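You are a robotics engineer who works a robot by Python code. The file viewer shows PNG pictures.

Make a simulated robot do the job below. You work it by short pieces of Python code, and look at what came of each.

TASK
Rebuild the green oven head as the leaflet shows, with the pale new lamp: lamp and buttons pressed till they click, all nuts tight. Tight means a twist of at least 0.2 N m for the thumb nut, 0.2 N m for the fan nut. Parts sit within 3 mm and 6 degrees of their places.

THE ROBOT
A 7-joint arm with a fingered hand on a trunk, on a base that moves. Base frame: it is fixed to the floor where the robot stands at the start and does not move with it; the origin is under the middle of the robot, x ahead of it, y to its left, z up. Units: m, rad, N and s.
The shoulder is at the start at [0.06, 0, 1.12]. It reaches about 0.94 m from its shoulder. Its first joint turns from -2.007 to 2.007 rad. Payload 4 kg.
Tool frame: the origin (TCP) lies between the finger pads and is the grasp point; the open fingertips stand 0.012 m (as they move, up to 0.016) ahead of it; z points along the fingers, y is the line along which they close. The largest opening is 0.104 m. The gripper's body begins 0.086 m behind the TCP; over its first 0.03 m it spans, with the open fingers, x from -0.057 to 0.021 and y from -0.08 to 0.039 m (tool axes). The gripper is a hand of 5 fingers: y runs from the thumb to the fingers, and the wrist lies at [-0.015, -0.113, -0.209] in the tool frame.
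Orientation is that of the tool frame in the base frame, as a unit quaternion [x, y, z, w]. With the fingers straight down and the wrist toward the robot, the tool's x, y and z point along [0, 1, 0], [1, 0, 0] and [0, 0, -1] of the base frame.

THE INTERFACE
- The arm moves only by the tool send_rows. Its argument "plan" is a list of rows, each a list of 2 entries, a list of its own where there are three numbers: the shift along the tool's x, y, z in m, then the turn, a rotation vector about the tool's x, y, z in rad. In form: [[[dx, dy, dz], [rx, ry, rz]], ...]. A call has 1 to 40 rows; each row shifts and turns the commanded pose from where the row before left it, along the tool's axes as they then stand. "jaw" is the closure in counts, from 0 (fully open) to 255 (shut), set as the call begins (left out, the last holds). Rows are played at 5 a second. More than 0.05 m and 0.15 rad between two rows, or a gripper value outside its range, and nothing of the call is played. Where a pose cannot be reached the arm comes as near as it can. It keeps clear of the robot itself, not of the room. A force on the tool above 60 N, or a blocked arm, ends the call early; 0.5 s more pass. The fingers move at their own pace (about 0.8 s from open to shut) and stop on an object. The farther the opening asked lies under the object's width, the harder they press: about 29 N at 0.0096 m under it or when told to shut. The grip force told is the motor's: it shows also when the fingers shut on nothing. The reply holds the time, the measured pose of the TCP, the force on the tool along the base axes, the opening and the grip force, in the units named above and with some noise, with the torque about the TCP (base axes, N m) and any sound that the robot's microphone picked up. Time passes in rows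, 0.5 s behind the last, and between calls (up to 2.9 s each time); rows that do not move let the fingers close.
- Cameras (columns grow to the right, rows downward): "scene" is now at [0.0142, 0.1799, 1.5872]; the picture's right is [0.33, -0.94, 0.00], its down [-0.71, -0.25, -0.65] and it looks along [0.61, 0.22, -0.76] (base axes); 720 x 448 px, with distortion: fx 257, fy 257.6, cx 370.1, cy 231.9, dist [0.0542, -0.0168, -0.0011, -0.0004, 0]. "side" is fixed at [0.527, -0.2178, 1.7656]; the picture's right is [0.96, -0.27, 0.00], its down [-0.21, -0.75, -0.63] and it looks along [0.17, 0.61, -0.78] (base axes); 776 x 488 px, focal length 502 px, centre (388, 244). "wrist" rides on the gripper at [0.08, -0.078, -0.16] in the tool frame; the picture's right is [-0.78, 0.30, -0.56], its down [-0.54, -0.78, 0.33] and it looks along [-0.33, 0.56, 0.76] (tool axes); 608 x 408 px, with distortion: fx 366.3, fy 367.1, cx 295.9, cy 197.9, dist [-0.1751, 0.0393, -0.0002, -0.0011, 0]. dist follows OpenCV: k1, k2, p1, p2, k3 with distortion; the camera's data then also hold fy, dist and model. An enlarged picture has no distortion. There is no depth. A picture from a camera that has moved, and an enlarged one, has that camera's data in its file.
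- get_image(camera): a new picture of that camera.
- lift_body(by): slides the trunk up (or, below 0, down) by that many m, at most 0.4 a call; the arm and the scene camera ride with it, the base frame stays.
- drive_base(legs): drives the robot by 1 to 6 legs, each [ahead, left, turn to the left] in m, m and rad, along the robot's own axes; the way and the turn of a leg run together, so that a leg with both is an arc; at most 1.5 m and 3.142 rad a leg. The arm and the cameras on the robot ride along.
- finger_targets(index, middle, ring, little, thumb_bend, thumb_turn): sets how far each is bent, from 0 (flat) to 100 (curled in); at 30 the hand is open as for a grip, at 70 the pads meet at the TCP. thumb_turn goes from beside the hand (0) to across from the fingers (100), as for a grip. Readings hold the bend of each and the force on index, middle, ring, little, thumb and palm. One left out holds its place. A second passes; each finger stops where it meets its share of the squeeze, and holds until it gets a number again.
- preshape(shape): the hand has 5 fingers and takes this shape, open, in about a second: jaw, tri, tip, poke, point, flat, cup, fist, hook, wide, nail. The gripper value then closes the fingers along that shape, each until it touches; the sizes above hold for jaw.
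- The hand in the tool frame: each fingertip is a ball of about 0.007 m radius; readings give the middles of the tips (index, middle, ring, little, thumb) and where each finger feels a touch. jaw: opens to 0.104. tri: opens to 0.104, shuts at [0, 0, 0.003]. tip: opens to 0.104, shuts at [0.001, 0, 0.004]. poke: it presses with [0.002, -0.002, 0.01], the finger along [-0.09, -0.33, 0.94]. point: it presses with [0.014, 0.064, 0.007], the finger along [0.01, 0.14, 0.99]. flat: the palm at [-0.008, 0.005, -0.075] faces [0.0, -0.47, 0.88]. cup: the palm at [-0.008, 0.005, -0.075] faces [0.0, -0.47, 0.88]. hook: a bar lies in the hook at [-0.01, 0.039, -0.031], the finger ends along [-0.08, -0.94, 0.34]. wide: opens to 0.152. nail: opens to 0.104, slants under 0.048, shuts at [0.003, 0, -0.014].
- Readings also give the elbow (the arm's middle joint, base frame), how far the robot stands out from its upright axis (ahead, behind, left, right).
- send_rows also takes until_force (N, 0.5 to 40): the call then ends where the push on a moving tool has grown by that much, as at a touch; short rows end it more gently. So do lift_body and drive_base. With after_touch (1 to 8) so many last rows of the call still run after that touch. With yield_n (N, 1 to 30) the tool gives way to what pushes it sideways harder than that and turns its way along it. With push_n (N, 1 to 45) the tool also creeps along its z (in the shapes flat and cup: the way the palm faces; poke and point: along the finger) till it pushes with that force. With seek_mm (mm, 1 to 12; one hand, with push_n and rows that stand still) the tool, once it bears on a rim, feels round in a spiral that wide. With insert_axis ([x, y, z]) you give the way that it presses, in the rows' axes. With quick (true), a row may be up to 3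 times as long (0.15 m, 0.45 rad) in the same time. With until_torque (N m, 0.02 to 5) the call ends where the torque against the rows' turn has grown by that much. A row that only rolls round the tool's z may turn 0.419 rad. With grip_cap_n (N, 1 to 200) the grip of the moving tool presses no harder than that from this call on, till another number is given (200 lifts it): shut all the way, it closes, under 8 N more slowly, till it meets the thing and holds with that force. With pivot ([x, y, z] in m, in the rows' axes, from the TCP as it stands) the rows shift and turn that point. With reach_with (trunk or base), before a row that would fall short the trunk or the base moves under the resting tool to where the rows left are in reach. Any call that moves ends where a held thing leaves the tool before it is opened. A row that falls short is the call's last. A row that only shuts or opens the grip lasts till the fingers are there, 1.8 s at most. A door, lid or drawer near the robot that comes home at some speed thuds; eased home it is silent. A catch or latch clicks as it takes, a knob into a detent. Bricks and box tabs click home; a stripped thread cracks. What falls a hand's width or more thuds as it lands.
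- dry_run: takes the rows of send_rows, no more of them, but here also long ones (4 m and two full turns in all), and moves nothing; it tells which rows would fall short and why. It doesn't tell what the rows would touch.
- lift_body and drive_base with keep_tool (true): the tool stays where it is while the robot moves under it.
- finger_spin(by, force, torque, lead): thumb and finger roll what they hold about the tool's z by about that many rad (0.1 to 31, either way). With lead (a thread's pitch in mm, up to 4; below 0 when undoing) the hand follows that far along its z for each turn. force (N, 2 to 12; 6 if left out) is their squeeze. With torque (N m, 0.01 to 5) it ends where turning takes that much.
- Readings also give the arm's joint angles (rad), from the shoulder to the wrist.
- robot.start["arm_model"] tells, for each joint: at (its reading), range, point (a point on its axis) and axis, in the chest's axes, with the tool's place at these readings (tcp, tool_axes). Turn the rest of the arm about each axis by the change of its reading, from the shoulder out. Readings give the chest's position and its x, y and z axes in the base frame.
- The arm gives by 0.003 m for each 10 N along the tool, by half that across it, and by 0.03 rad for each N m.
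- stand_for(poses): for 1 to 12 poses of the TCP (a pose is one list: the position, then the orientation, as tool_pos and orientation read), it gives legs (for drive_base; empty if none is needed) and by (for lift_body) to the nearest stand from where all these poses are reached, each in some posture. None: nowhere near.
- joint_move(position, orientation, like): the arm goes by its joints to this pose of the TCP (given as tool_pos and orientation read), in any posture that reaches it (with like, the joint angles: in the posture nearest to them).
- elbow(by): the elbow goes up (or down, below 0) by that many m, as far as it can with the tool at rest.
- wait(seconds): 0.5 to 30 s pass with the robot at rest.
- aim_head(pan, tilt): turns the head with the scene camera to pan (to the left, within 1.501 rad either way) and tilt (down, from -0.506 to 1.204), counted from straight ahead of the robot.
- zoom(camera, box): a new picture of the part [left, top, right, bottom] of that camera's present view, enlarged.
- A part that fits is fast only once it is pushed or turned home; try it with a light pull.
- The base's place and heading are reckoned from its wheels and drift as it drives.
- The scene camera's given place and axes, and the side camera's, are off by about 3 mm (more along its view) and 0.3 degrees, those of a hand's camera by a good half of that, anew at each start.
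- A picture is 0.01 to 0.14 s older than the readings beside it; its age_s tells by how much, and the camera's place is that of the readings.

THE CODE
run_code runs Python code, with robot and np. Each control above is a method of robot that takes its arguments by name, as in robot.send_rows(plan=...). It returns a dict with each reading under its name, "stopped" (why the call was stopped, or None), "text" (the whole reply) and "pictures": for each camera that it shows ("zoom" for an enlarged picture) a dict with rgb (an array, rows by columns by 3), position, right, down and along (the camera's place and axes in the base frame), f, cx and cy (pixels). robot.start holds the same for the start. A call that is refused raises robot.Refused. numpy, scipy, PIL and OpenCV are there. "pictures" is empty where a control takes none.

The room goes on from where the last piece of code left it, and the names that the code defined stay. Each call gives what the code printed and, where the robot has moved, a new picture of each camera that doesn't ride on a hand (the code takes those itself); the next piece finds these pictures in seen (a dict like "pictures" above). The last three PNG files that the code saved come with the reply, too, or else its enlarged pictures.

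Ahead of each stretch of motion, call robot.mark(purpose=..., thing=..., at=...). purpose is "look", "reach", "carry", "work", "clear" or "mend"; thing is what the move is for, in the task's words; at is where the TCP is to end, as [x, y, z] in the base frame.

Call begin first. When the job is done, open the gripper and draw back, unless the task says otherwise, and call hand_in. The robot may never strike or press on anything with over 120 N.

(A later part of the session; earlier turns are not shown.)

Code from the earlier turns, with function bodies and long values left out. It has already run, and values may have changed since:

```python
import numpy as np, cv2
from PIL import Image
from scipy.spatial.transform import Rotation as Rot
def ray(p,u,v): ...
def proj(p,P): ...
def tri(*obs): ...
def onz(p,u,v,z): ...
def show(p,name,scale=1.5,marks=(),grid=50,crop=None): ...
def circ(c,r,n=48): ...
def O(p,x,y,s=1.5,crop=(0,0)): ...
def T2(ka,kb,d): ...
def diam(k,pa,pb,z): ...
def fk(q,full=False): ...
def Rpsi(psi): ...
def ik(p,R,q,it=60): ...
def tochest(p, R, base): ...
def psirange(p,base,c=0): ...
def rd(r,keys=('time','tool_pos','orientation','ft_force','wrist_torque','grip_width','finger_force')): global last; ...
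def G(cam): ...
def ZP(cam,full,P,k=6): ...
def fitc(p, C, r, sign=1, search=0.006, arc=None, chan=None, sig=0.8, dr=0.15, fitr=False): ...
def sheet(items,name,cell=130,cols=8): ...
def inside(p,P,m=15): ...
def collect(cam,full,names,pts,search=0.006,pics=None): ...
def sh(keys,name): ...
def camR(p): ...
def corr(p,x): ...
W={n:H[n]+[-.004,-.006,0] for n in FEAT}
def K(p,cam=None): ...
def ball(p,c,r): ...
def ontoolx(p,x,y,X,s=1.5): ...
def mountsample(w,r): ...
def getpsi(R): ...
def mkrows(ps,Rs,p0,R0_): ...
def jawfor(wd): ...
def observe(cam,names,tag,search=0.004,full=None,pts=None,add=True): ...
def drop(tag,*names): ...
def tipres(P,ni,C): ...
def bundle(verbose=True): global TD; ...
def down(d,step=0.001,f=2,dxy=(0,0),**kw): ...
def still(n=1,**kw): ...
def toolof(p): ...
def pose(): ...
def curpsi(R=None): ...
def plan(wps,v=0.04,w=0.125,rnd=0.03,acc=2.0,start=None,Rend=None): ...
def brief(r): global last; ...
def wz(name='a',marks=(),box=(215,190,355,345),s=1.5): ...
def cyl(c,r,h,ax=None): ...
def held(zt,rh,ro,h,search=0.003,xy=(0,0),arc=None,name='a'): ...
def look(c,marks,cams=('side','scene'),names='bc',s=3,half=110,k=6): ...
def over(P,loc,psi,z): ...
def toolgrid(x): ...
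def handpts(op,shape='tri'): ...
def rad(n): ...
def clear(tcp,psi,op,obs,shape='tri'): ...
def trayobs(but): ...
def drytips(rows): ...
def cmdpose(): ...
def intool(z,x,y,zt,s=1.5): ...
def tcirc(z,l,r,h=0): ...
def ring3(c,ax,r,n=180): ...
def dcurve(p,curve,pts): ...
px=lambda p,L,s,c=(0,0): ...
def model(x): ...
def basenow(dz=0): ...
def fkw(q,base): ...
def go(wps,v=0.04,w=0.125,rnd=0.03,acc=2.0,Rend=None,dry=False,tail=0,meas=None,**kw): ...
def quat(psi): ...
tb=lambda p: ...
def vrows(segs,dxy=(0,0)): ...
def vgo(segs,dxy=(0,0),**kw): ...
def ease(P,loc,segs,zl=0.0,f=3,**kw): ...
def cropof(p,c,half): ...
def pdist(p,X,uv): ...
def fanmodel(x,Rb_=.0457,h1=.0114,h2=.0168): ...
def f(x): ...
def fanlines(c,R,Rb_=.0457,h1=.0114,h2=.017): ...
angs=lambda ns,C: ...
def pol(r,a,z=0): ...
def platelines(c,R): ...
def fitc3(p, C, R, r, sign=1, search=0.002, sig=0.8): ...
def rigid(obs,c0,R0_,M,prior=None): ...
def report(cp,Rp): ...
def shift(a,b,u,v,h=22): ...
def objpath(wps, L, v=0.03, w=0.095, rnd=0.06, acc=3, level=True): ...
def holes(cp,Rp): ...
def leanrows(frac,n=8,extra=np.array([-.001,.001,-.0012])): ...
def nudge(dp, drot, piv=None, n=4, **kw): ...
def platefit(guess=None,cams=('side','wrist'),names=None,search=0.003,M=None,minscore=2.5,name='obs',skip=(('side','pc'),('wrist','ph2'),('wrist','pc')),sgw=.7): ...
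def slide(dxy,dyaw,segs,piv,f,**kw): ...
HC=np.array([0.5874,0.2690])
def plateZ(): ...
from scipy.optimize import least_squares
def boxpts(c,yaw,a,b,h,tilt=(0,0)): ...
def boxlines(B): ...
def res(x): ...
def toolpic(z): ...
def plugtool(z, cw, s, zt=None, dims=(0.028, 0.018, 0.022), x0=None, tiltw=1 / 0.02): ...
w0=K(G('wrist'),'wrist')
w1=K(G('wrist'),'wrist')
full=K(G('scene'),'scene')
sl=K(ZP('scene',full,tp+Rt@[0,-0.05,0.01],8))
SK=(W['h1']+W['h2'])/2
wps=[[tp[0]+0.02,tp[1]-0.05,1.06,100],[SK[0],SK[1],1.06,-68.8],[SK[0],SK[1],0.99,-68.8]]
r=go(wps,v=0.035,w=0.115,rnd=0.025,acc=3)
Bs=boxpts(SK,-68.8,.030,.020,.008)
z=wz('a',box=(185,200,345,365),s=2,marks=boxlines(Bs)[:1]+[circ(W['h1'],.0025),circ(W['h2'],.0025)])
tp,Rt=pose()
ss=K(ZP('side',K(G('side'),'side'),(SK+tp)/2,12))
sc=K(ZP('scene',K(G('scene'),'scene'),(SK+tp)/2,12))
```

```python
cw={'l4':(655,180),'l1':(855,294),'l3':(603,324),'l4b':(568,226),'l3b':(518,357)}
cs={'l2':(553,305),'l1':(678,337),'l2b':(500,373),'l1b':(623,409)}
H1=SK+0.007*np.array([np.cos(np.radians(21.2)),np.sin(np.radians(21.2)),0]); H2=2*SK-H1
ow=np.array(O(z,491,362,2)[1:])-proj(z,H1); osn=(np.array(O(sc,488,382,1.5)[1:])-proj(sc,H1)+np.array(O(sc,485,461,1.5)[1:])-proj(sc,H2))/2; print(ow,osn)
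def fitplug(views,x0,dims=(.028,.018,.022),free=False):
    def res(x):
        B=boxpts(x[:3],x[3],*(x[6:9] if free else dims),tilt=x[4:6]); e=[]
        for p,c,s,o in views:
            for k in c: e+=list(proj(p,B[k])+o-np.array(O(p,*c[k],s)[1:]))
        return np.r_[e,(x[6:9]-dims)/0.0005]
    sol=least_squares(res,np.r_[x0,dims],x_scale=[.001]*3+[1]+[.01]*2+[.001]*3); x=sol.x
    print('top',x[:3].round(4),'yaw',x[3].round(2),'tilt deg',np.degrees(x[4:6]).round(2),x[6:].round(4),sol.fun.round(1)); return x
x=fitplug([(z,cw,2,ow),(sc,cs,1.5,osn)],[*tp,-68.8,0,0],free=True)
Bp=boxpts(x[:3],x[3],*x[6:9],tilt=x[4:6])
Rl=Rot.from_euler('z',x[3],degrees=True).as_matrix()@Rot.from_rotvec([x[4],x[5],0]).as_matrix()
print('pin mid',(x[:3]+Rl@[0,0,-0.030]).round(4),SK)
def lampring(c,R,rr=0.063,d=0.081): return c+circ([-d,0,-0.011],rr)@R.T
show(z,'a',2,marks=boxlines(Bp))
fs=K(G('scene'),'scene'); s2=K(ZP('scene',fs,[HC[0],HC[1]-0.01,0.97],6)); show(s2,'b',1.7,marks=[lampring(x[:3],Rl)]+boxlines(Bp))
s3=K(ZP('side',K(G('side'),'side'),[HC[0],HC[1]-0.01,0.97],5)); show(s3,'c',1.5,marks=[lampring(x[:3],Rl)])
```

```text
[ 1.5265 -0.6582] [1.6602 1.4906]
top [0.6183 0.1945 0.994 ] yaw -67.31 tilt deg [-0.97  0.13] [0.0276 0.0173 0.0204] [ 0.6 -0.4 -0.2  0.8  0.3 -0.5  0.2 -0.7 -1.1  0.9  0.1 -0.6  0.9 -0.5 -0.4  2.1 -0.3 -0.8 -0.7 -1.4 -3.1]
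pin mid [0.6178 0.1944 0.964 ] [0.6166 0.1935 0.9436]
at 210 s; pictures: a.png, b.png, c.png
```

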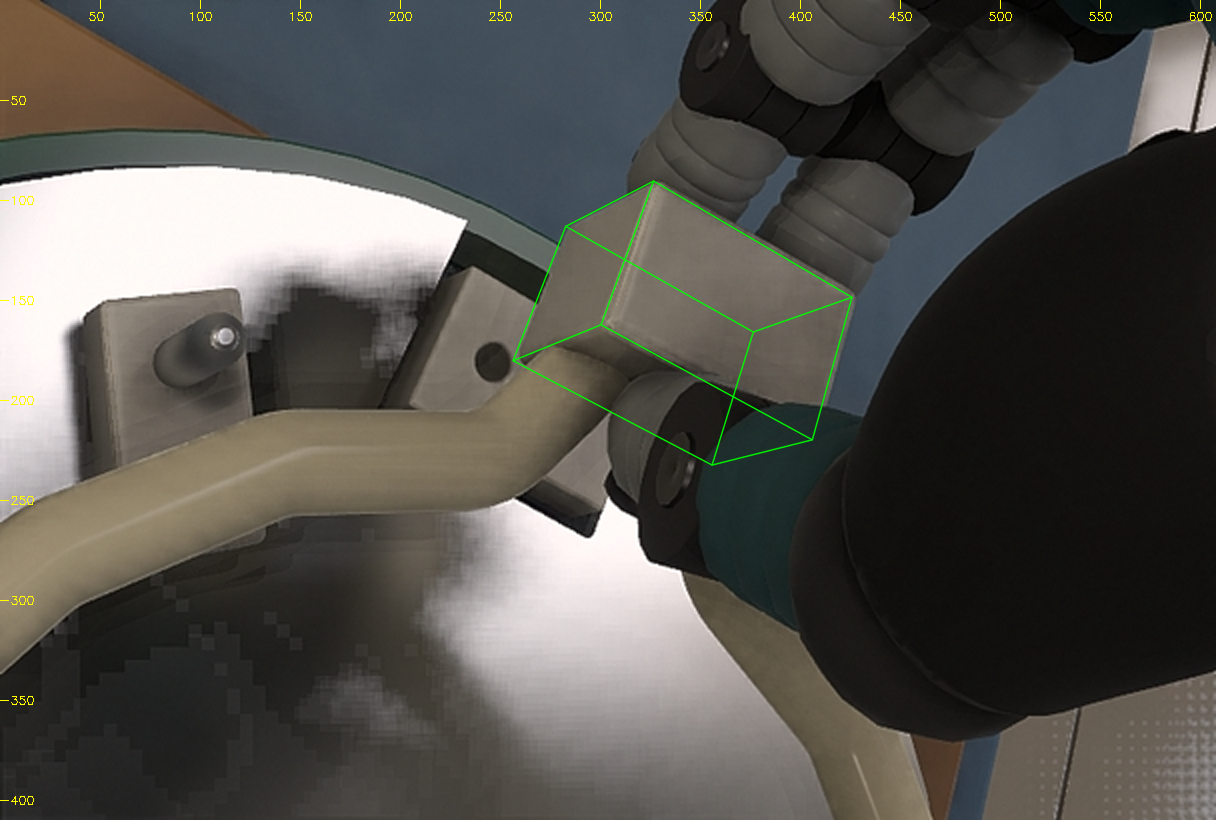

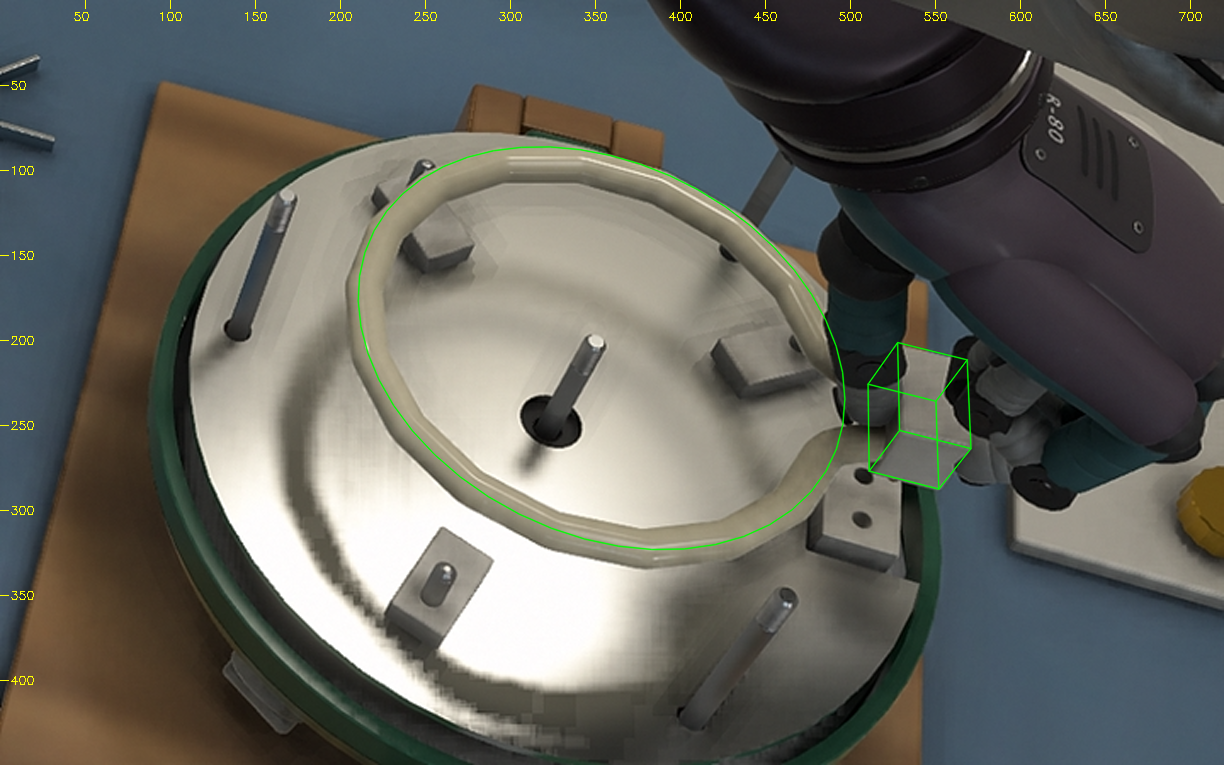

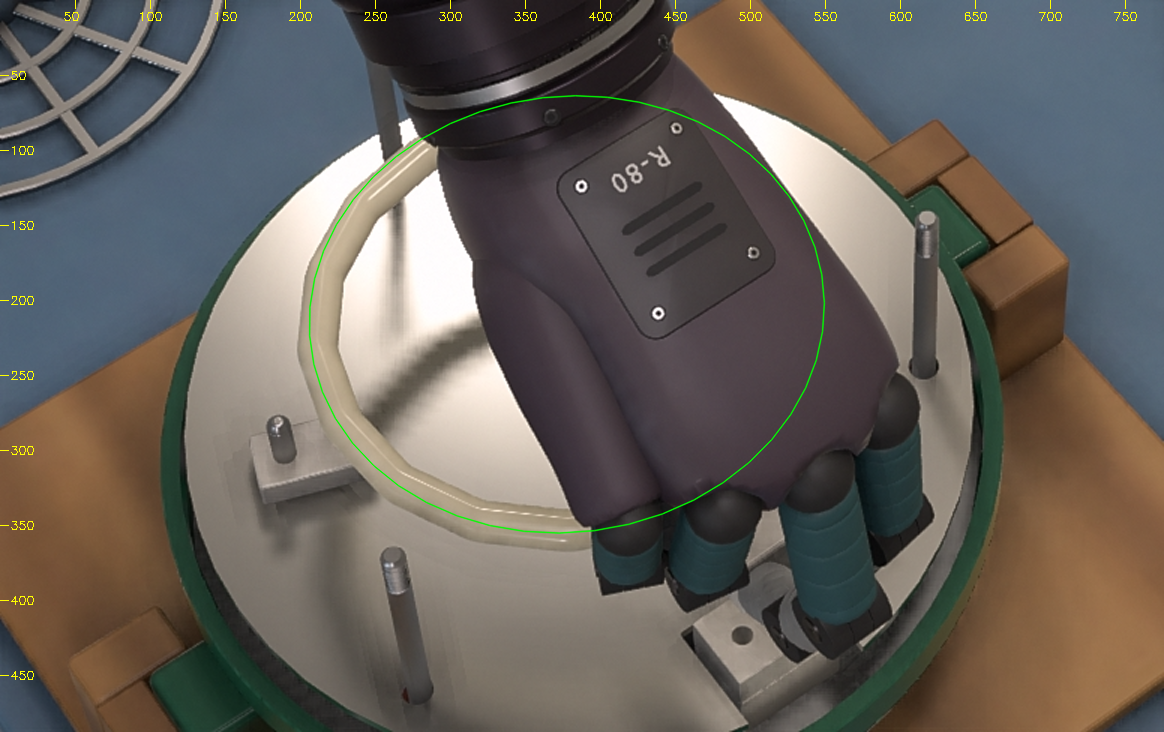

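```python
ps2=px(s2,[(365,290),(378,362),(420,430),(485,493),(560,533),(645,549),(725,540),(782,505),(385,228),(440,185),(510,168),(590,172),(672,195),(742,240),(795,300)],1.7)
ps3=px(s3,[(365,200),(325,268),(318,350),(340,430),(402,490),(480,523),(570,530)],1.5)
pz=px(z,[(290,462),(480,460),(60,555)],2)
def ringres(y):
    R=Rot.from_euler('z',y[0],degrees=True).as_matrix()@Rot.from_rotvec([y[1],y[2],0]).as_matrix()
    C=x[:3]+circ([-y[4],0,-y[5]],y[3],360)@R.T; e=[]
    for p,P,o in((s2,ps2,osn/2),(s3,ps3,np.array([-0.5,1.0])),(z,pz,ow)):
        q=proj(p,C)+o
        for u in P:
            d=np.linalg.norm(q-u,axis=1); i=d.argmin(); t=q[(i+1)%360]-q[i-1]; t/=np.linalg.norm(t); e.append((u-q[i])@[t[1],-t[0]])
    return np.r_[e,(y[4]-0.081)/0.0005,(y[5]-0.0105)/0.0005]
sol=least_squares(ringres,[-68,0,0,0.061,0.081,0.011],x_scale=[1,.01,.01,.001,.001,.001],diff_step=None); y=sol.x; print(y[0],np.degrees(y[1:3]),y[3:],sol.fun.round(1))
Rl=Rot.from_euler('z',y[0],degrees=True).as_matrix()@Rot.from_rotvec([y[1],y[2],0]).as_matrix()
print('ring centre',x[:3]+Rl@[-y[4],0,-y[5]],HC)
show(s2,'b',1.7,marks=[lampring(x[:3],Rl,y[3],y[4])])
```

```text
-66.79027596697821 [-2.4925 -0.5368] [0.061  0.0811 0.0123] [-0.   2.1  3.   0.3 -1.6 -0.9 -0.2  3.5 -2.3 -0.9  0.9  1.4 -0.3  0.6  2.2 -0.6  0.4  2.2 -2.8 -2.2 -1.3  0.1 -1.   1.3 -1.2  0.2  3.7]
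ring centre [0.5859 0.2687 0.9809] [0.5874 0.269 ]
at 210 s; pictures: b.png
```

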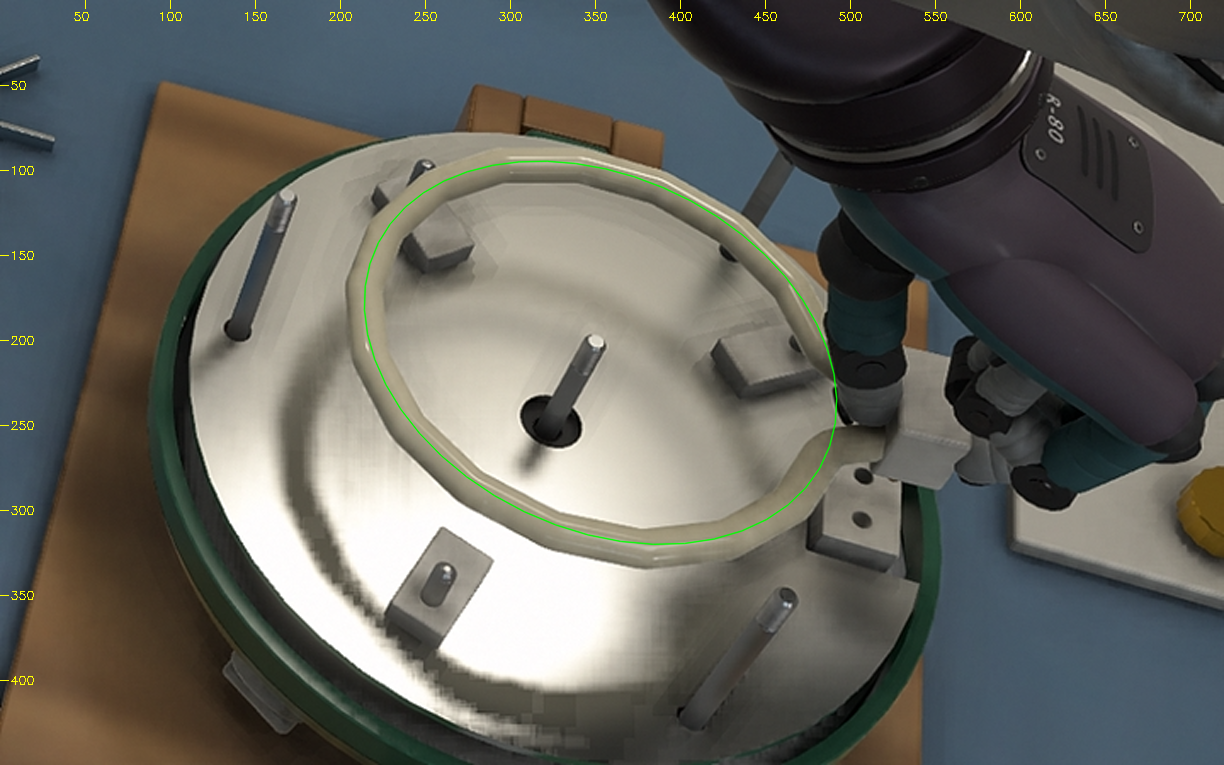

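```python
er=np.array([np.cos(np.radians(-68.8)),np.sin(np.radians(-68.8)),0]); et=np.array([-er[1],er[0],0])
pm_=np.array([0.6175,0.1939,0.965])
r=nudge([-0.0009,-0.0004,-0.017],np.radians(-1.8*np.array([0,0,1])+1.8*er+0.8*et),piv=pm_,n=5,until_force=3)
tp,Rt=pose(); print(tp)
z=wz('a',box=(185,200,345,365),s=2,marks=boxlines(Bs)[:1])
sc=K(ZP('scene',K(G('scene'),'scene'),SK+[0,0,0.015],14)); show(sc,'b',1.7)
fs=K(G('scene'),'scene'); s2=K(ZP('scene',fs,[HC[0],HC[1]-0.01,0.96],6)); show(s2,'c',1.7,marks=[circ([*HC,0.965],0.061)])
```

```text
t=211.5 p=[0.616  0.1929 0.972 ] psi=-70.4 tilt=[0.013 0.029] F=[0.6, -0.2, -1.1] T=[-0.01, 0.0, -0.02] w=0.0118 gf=20.1 ff=[8.7, 10.2, 0.0, 0.1, 19.6, 0.0]
   ! ['touch: [[0.0075, 0.0077, 0.0046], [-0.0104, 0.0091, 0.0049], -, -, [-0.001, -0.0101, 0.0026]]']
[0.6166 0.1927 0.9734]
at 211 s; pictures: scene, side, a.png, b.png, c.png
```

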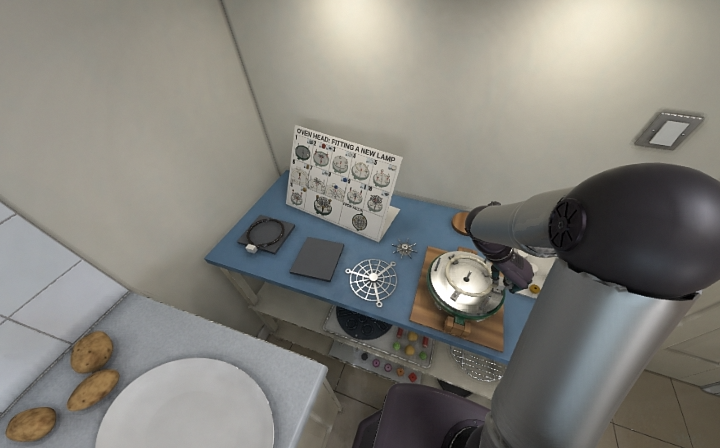

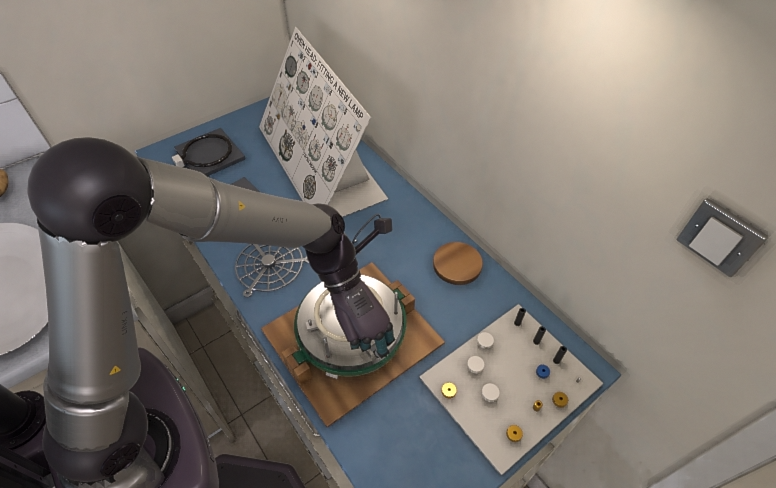

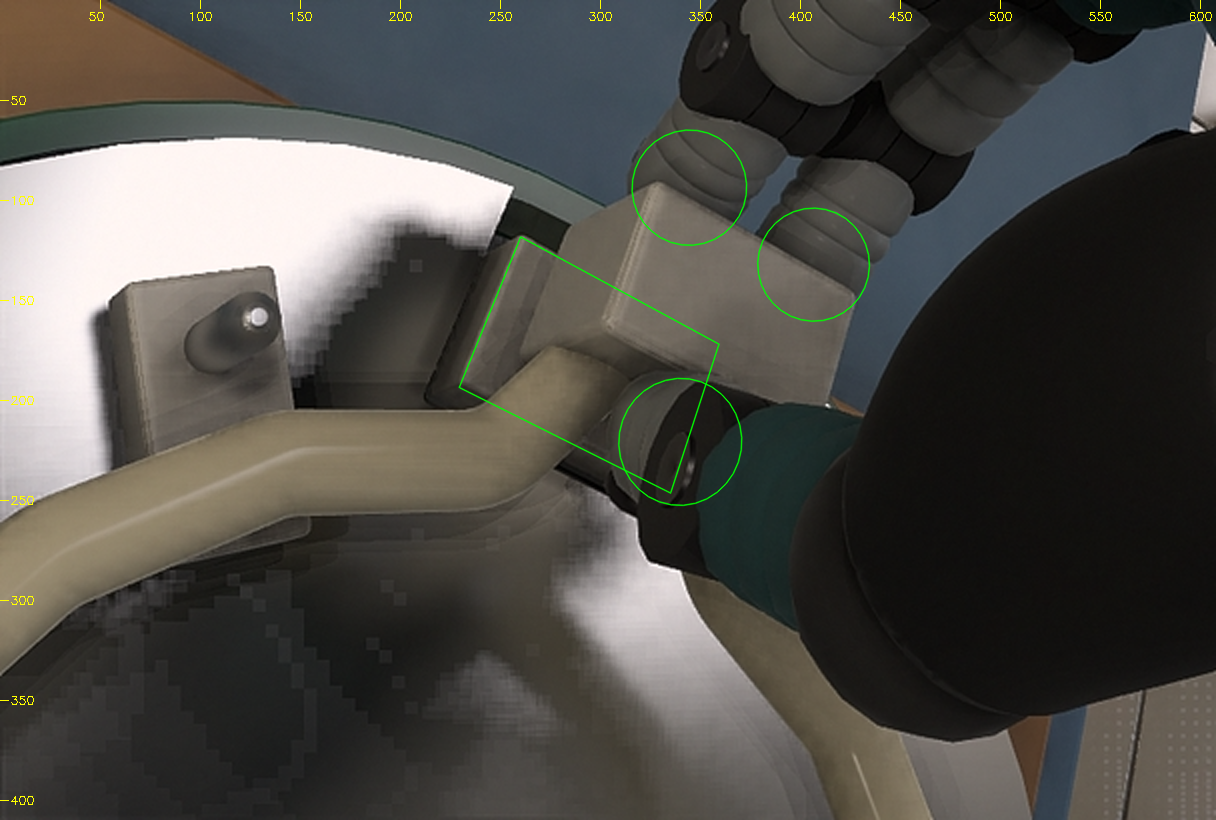

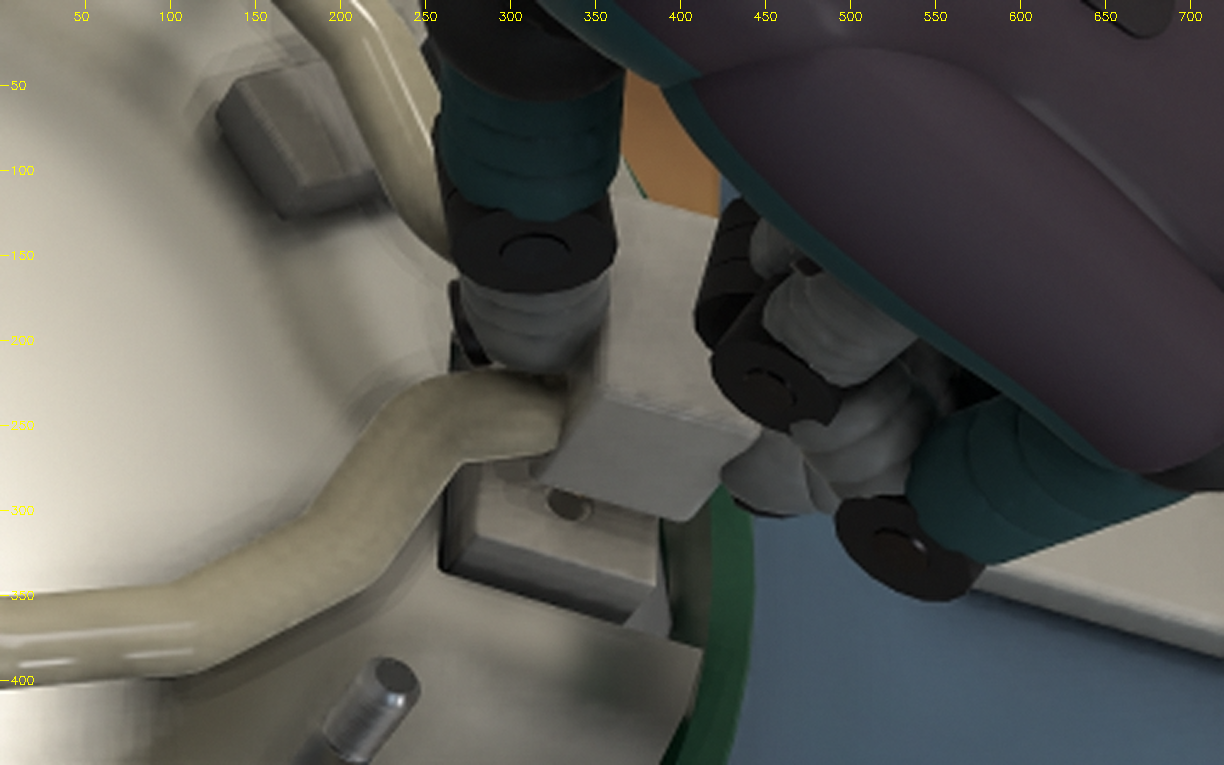

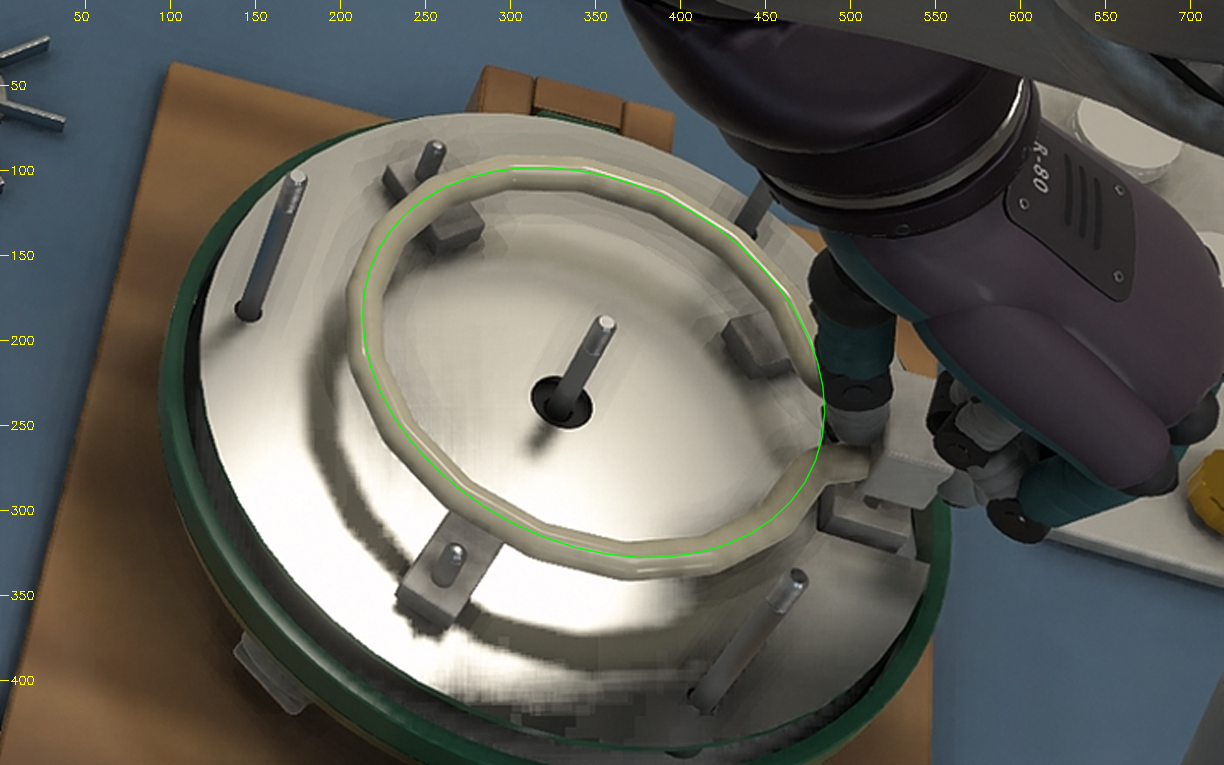

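```python
cs={'l2':(606,390),'l1':(763,428),'l2b':(541,477),'l1b':(690,522)}
ow=np.array([1.7,0.5]); oo=[np.array(O(sc,*a,1.7)[1:])-proj(sc,P) for a,P in(((477,538),Bs['l2']),((656,587),Bs['l1']),((570,504),H2))]; print(oo); osn=np.mean(oo,0)
x=fitplug([(z,cw,2,ow),(sc,cs,1.7,osn)],[*tp,-68.8,0,0],free=True)
Rl=Rot.from_euler('z',x[3],degrees=True).as_matrix()@Rot.from_rotvec([x[4],x[5],0]).as_matrix()
pb=x[:3]+Rl@[0,0,-x[8]]; pt_=x[:3]+Rl@[0,0,-0.029]; print('bottom',pb,'pin',pt_,'err mm',((SK-pt_)*1000).round(2),'rad/tan',((SK-pt_)@er*1000).round(2),((SK-pt_)@et*1000).round(2))
Bp=boxpts(x[:3],x[3],*x[6:9],tilt=x[4:6])
show(sc,'b',1.7,marks=boxlines(Bp)+boxlines(Bs)[:1]+[circ(H2,.0025),circ(pt_-0.007*et,.0018)])
```

```text
[array([2.6856, 3.3516]), array([0.9557, 1.8922]), array([3.0308, 3.1892])]
top [0.6174 0.1933 0.9768] yaw -67.96 tilt deg [ 0.11 -0.58] [0.0275 0.0166 0.0211] [-0.3  0.8  0.6 -0.4  0.5 -0.6 -0.3 -0.3 -0.3 -0.3 -0.  -1.1  0.4  0.6 -1.9  1.6  0.9 -1.1 -1.  -2.8 -1.9]
bottom [0.6175 0.1932 0.9557] pin [0.6175 0.1931 0.9478] err mm [-0.9   0.38 -4.17] rad/tan -0.68 -0.7
at 211 s; pictures: b.png
```

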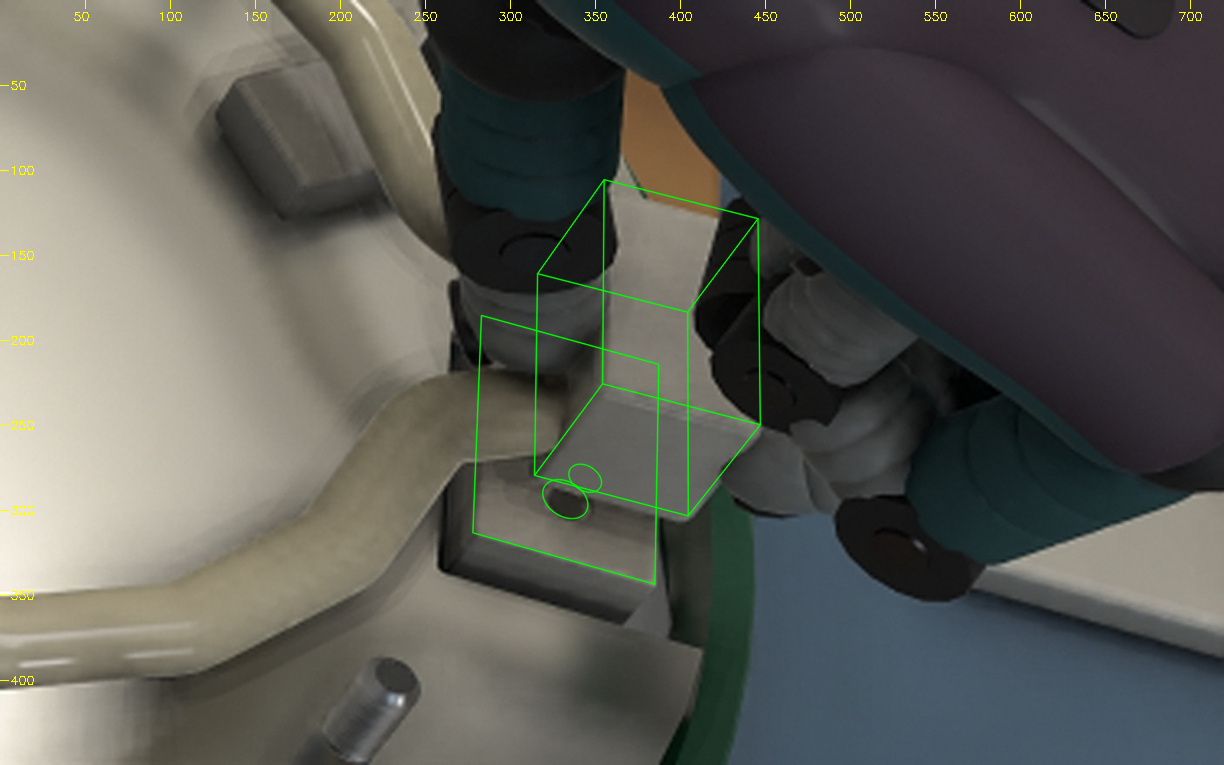

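```python
z_before=pose()[0][2]
r=slide([-0.0007,0.0003],-0.5,[(0.003,0.0015),(0.010,0.0013)],piv=[SK[0],SK[1],0.95],f=3)
tp,Rt=pose(); print(tp,'sunk',(z_before-tp[2])*1000)
z=wz('a',box=(185,200,345,365),s=2,marks=boxlines(Bs)[:1])
sc=K(ZP('scene',K(G('scene'),'scene'),SK+[0,0,0.015],14)); show(sc,'b',1.7)
```

```text
t=214.2 p=[0.6154 0.1925 0.9625] psi=-71.0 tilt=[0.011 0.03 ] F=[0.6, -1.3, -0.1] T=[-0.06, -0.06, 0.04] w=0.0118 gf=19.8 ff=[9.6, 10.2, 0.0, 0.0, 18.5, 0.0]
   ! ['touch: [[0.0082, 0.009, 0.0046], [-0.0097, 0.0092, 0.0042], -, -, [-0.001, -0.0099, 0.002]]', "stopped in row 10: the force on the tool changed by as much as was asked; the commanded pose now lies on the row's line, as far along as the tool got"]
[0.6159 0.1925 0.9639] sunk 9.433302630943107
at 214 s; pictures: scene, side, a.png, b.png
```

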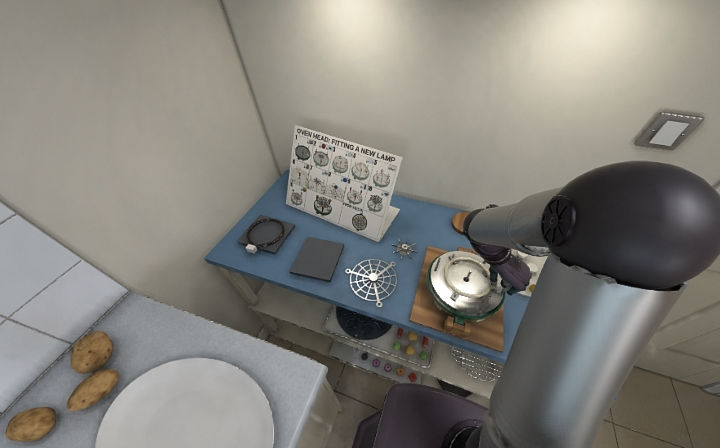

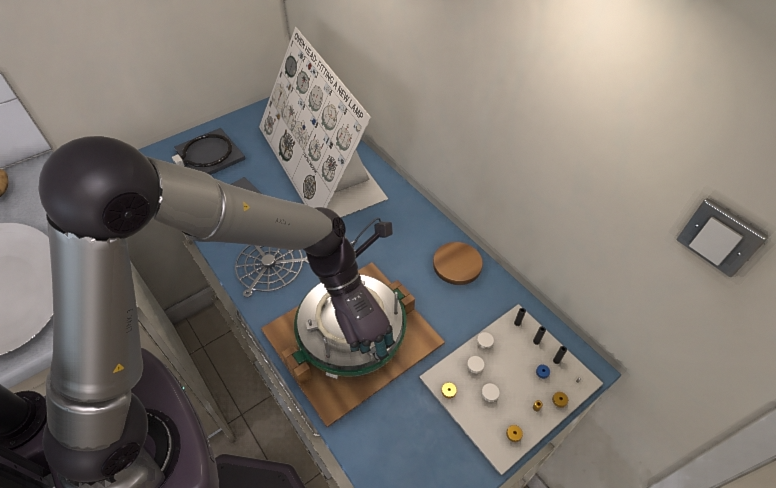

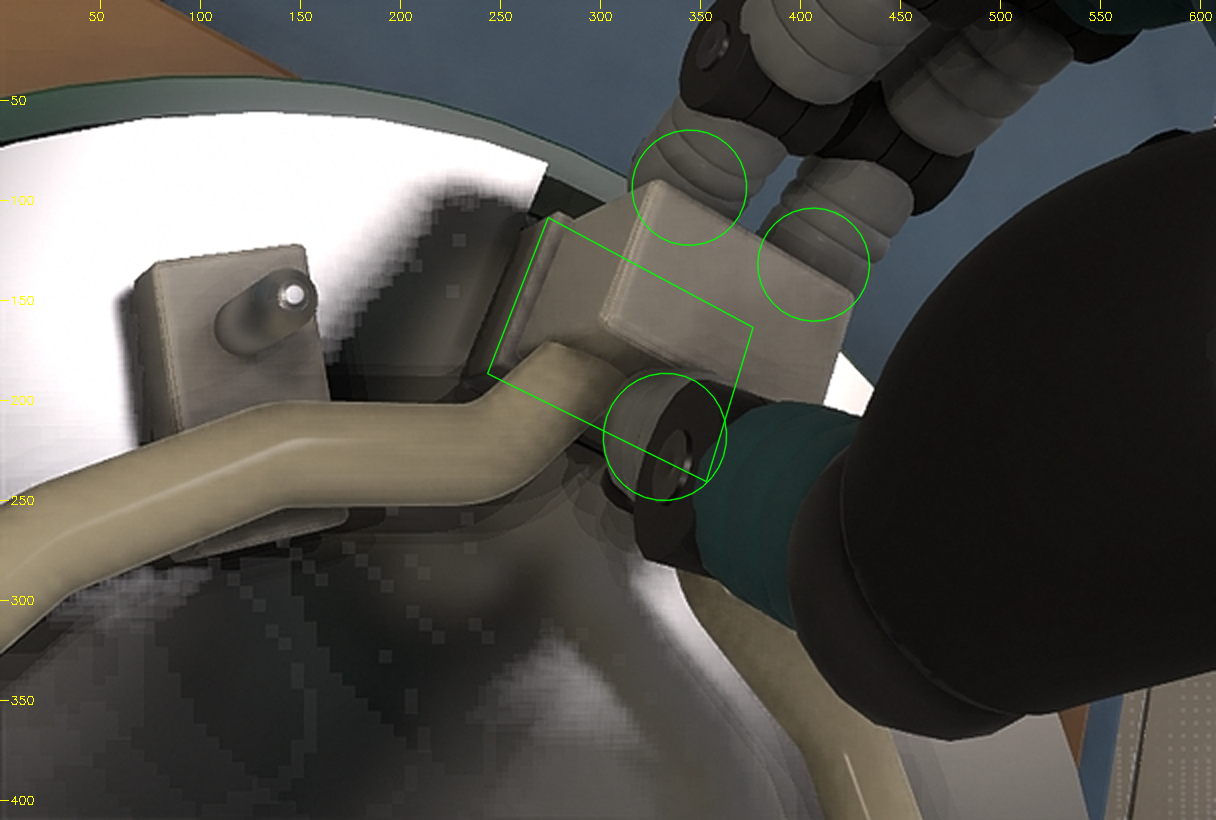

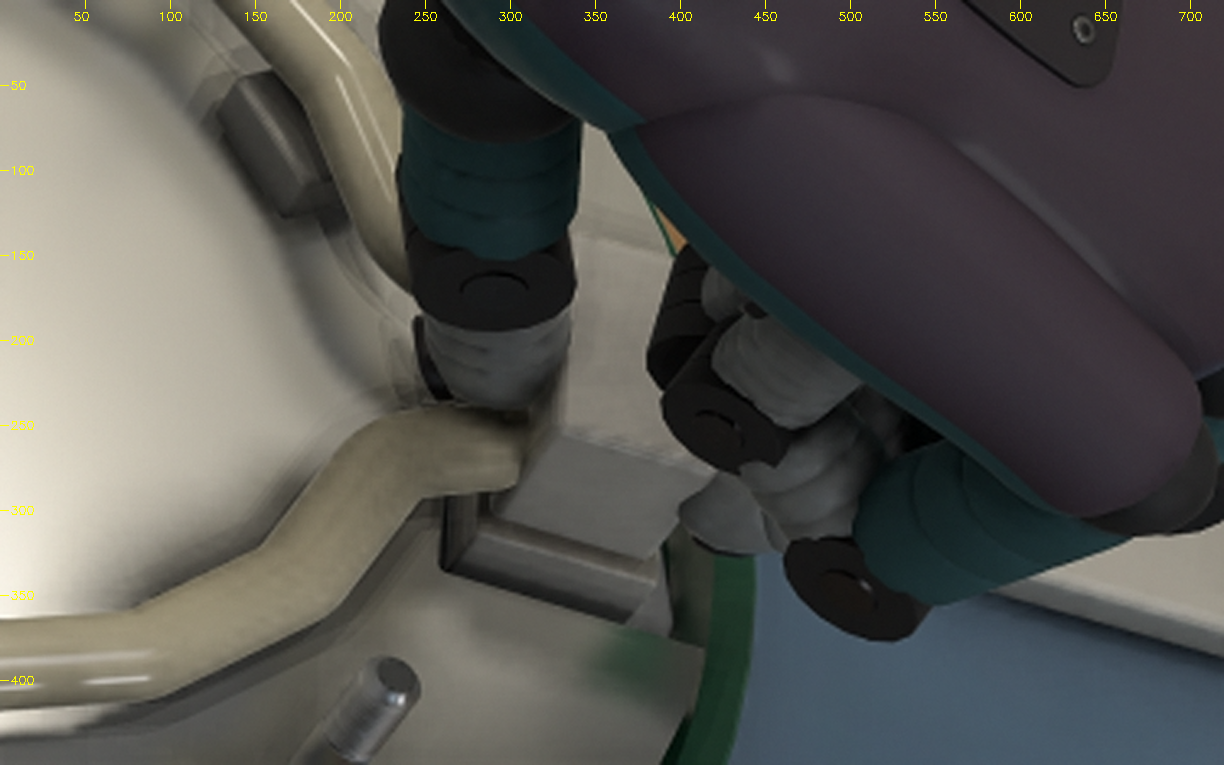

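```python
robot.mark(purpose='work',thing='pale new lamp',at=[0.616,0.1925,0.961])
z_before=pose()[0][2]
r=vgo([(0.009,0.001)],dxy=(0.0002,-0.0003),until_force=20,grip_cap_n=27)
tp,Rt=pose(); print(tp,'sunk',(z_before-tp[2])*1000); print([k for k in r.keys()])
z=wz('a',box=(185,200,345,365),s=2,marks=boxlines(Bs)[:1])
sc=K(ZP('scene',K(G('scene'),'scene'),SK+[0,0,0.015],14)); show(sc,'b',1.7)
```

```text
t=216.2 p=[0.6149 0.192  0.9609] psi=-70.9 tilt=[0.011 0.032] F=[-3.7, -2.3, 15.7] T=[-0.02, 0.0, 0.07] w=0.0109 gf=27.3 ff=[12.5, 16.1, 0.0, 0.0, 27.8, 0.0]
   ! ['touch: [[0.0089, 0.0077, 0.0043], [-0.0072, 0.0088, 0.0046], -, -, [0.0003, -0.009, 0.0031]]', 'heard: snap']
[0.616  0.1926 0.9594] sunk 4.5525389235718805
['stopped', 'text', 'time', 'tool_pos', 'orientation', 'ft_force', 'wrist_torque', 'grip_width', 'finger_force', 'shape', 'bend', 'finger forces', 'fingertips', 'touch', 'joint angles', 'elbow', "joints allow a turn about the tool's z of", 'trunk travel left (down, up)', 'robot x, y, heading', 'stands out', 'chest position', 'chest axes', 'head pan, tilt', 'heard', 'pictures']
at 216 s; pictures: scene, side, a.png, b.png
```

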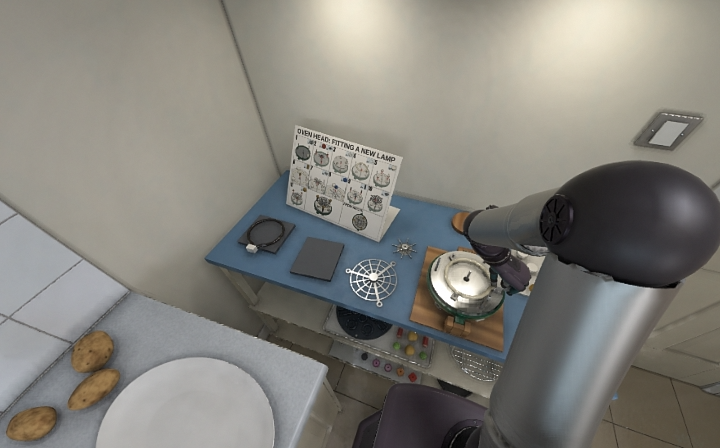

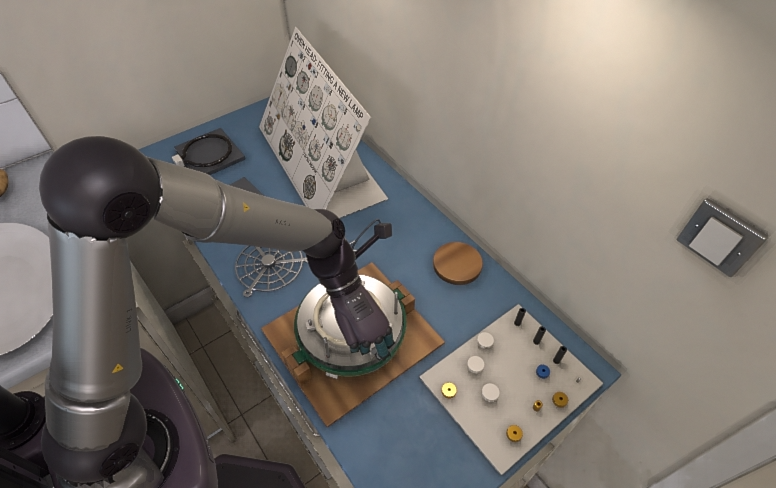

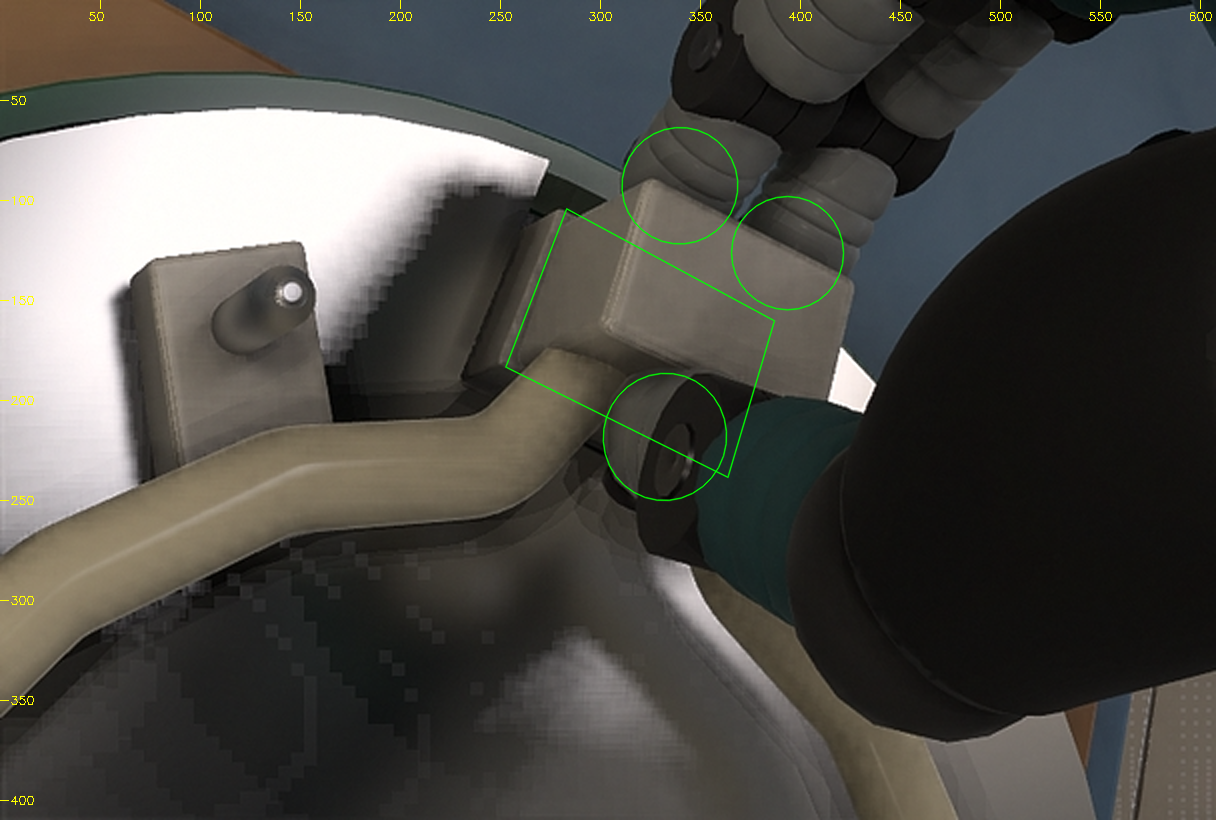

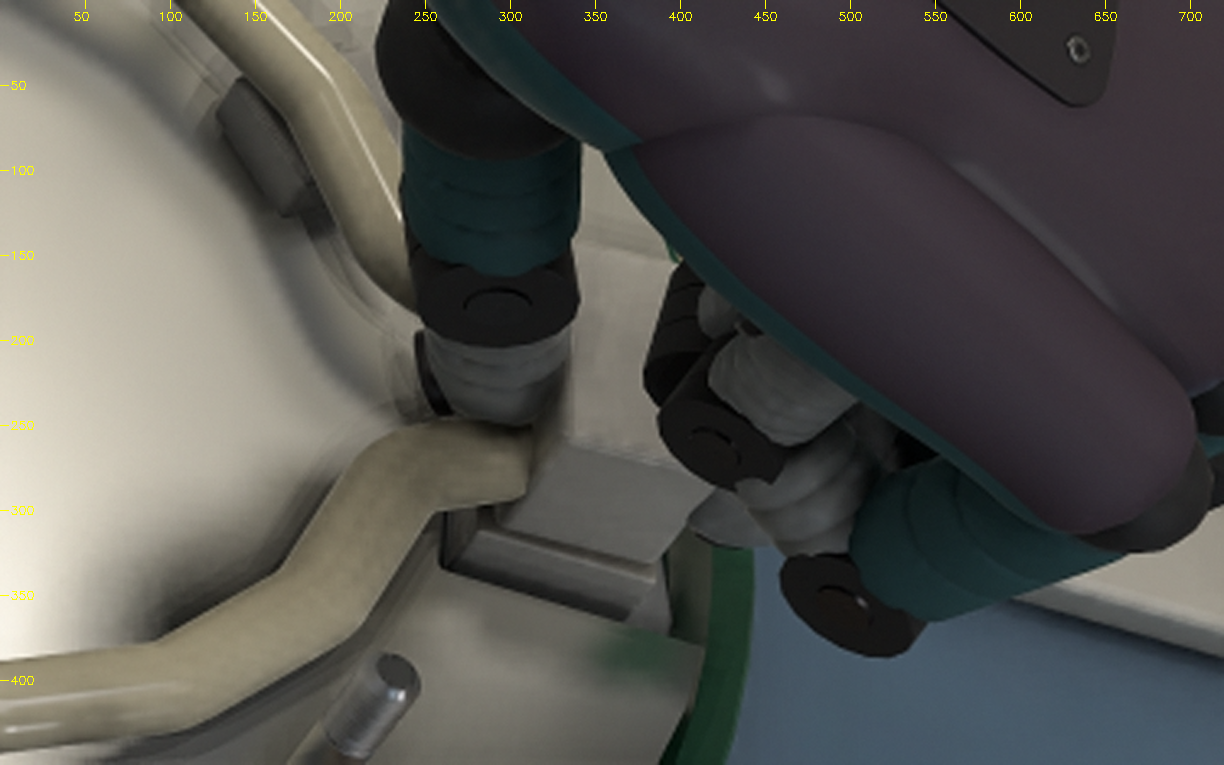

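```python
fs=K(G('scene'),'scene'); s2=K(ZP('scene',fs,[HC[0],HC[1]-0.01,0.96],6)); show(s2,'c',1.7,marks=[circ([*HC,0.953],0.061)])
s3=K(ZP('side',K(G('side'),'side'),[HC[0],HC[1]-0.01,0.96],5)); show(s3,'b',1.5,marks=[circ([*HC,0.953],0.061)])
w=K(G('wrist'),'wrist'); show(w,'a',2,marks=[circ([*HC,0.953],0.061)])
```

```text
at 216 s; pictures: c.png, b.png, a.png
```

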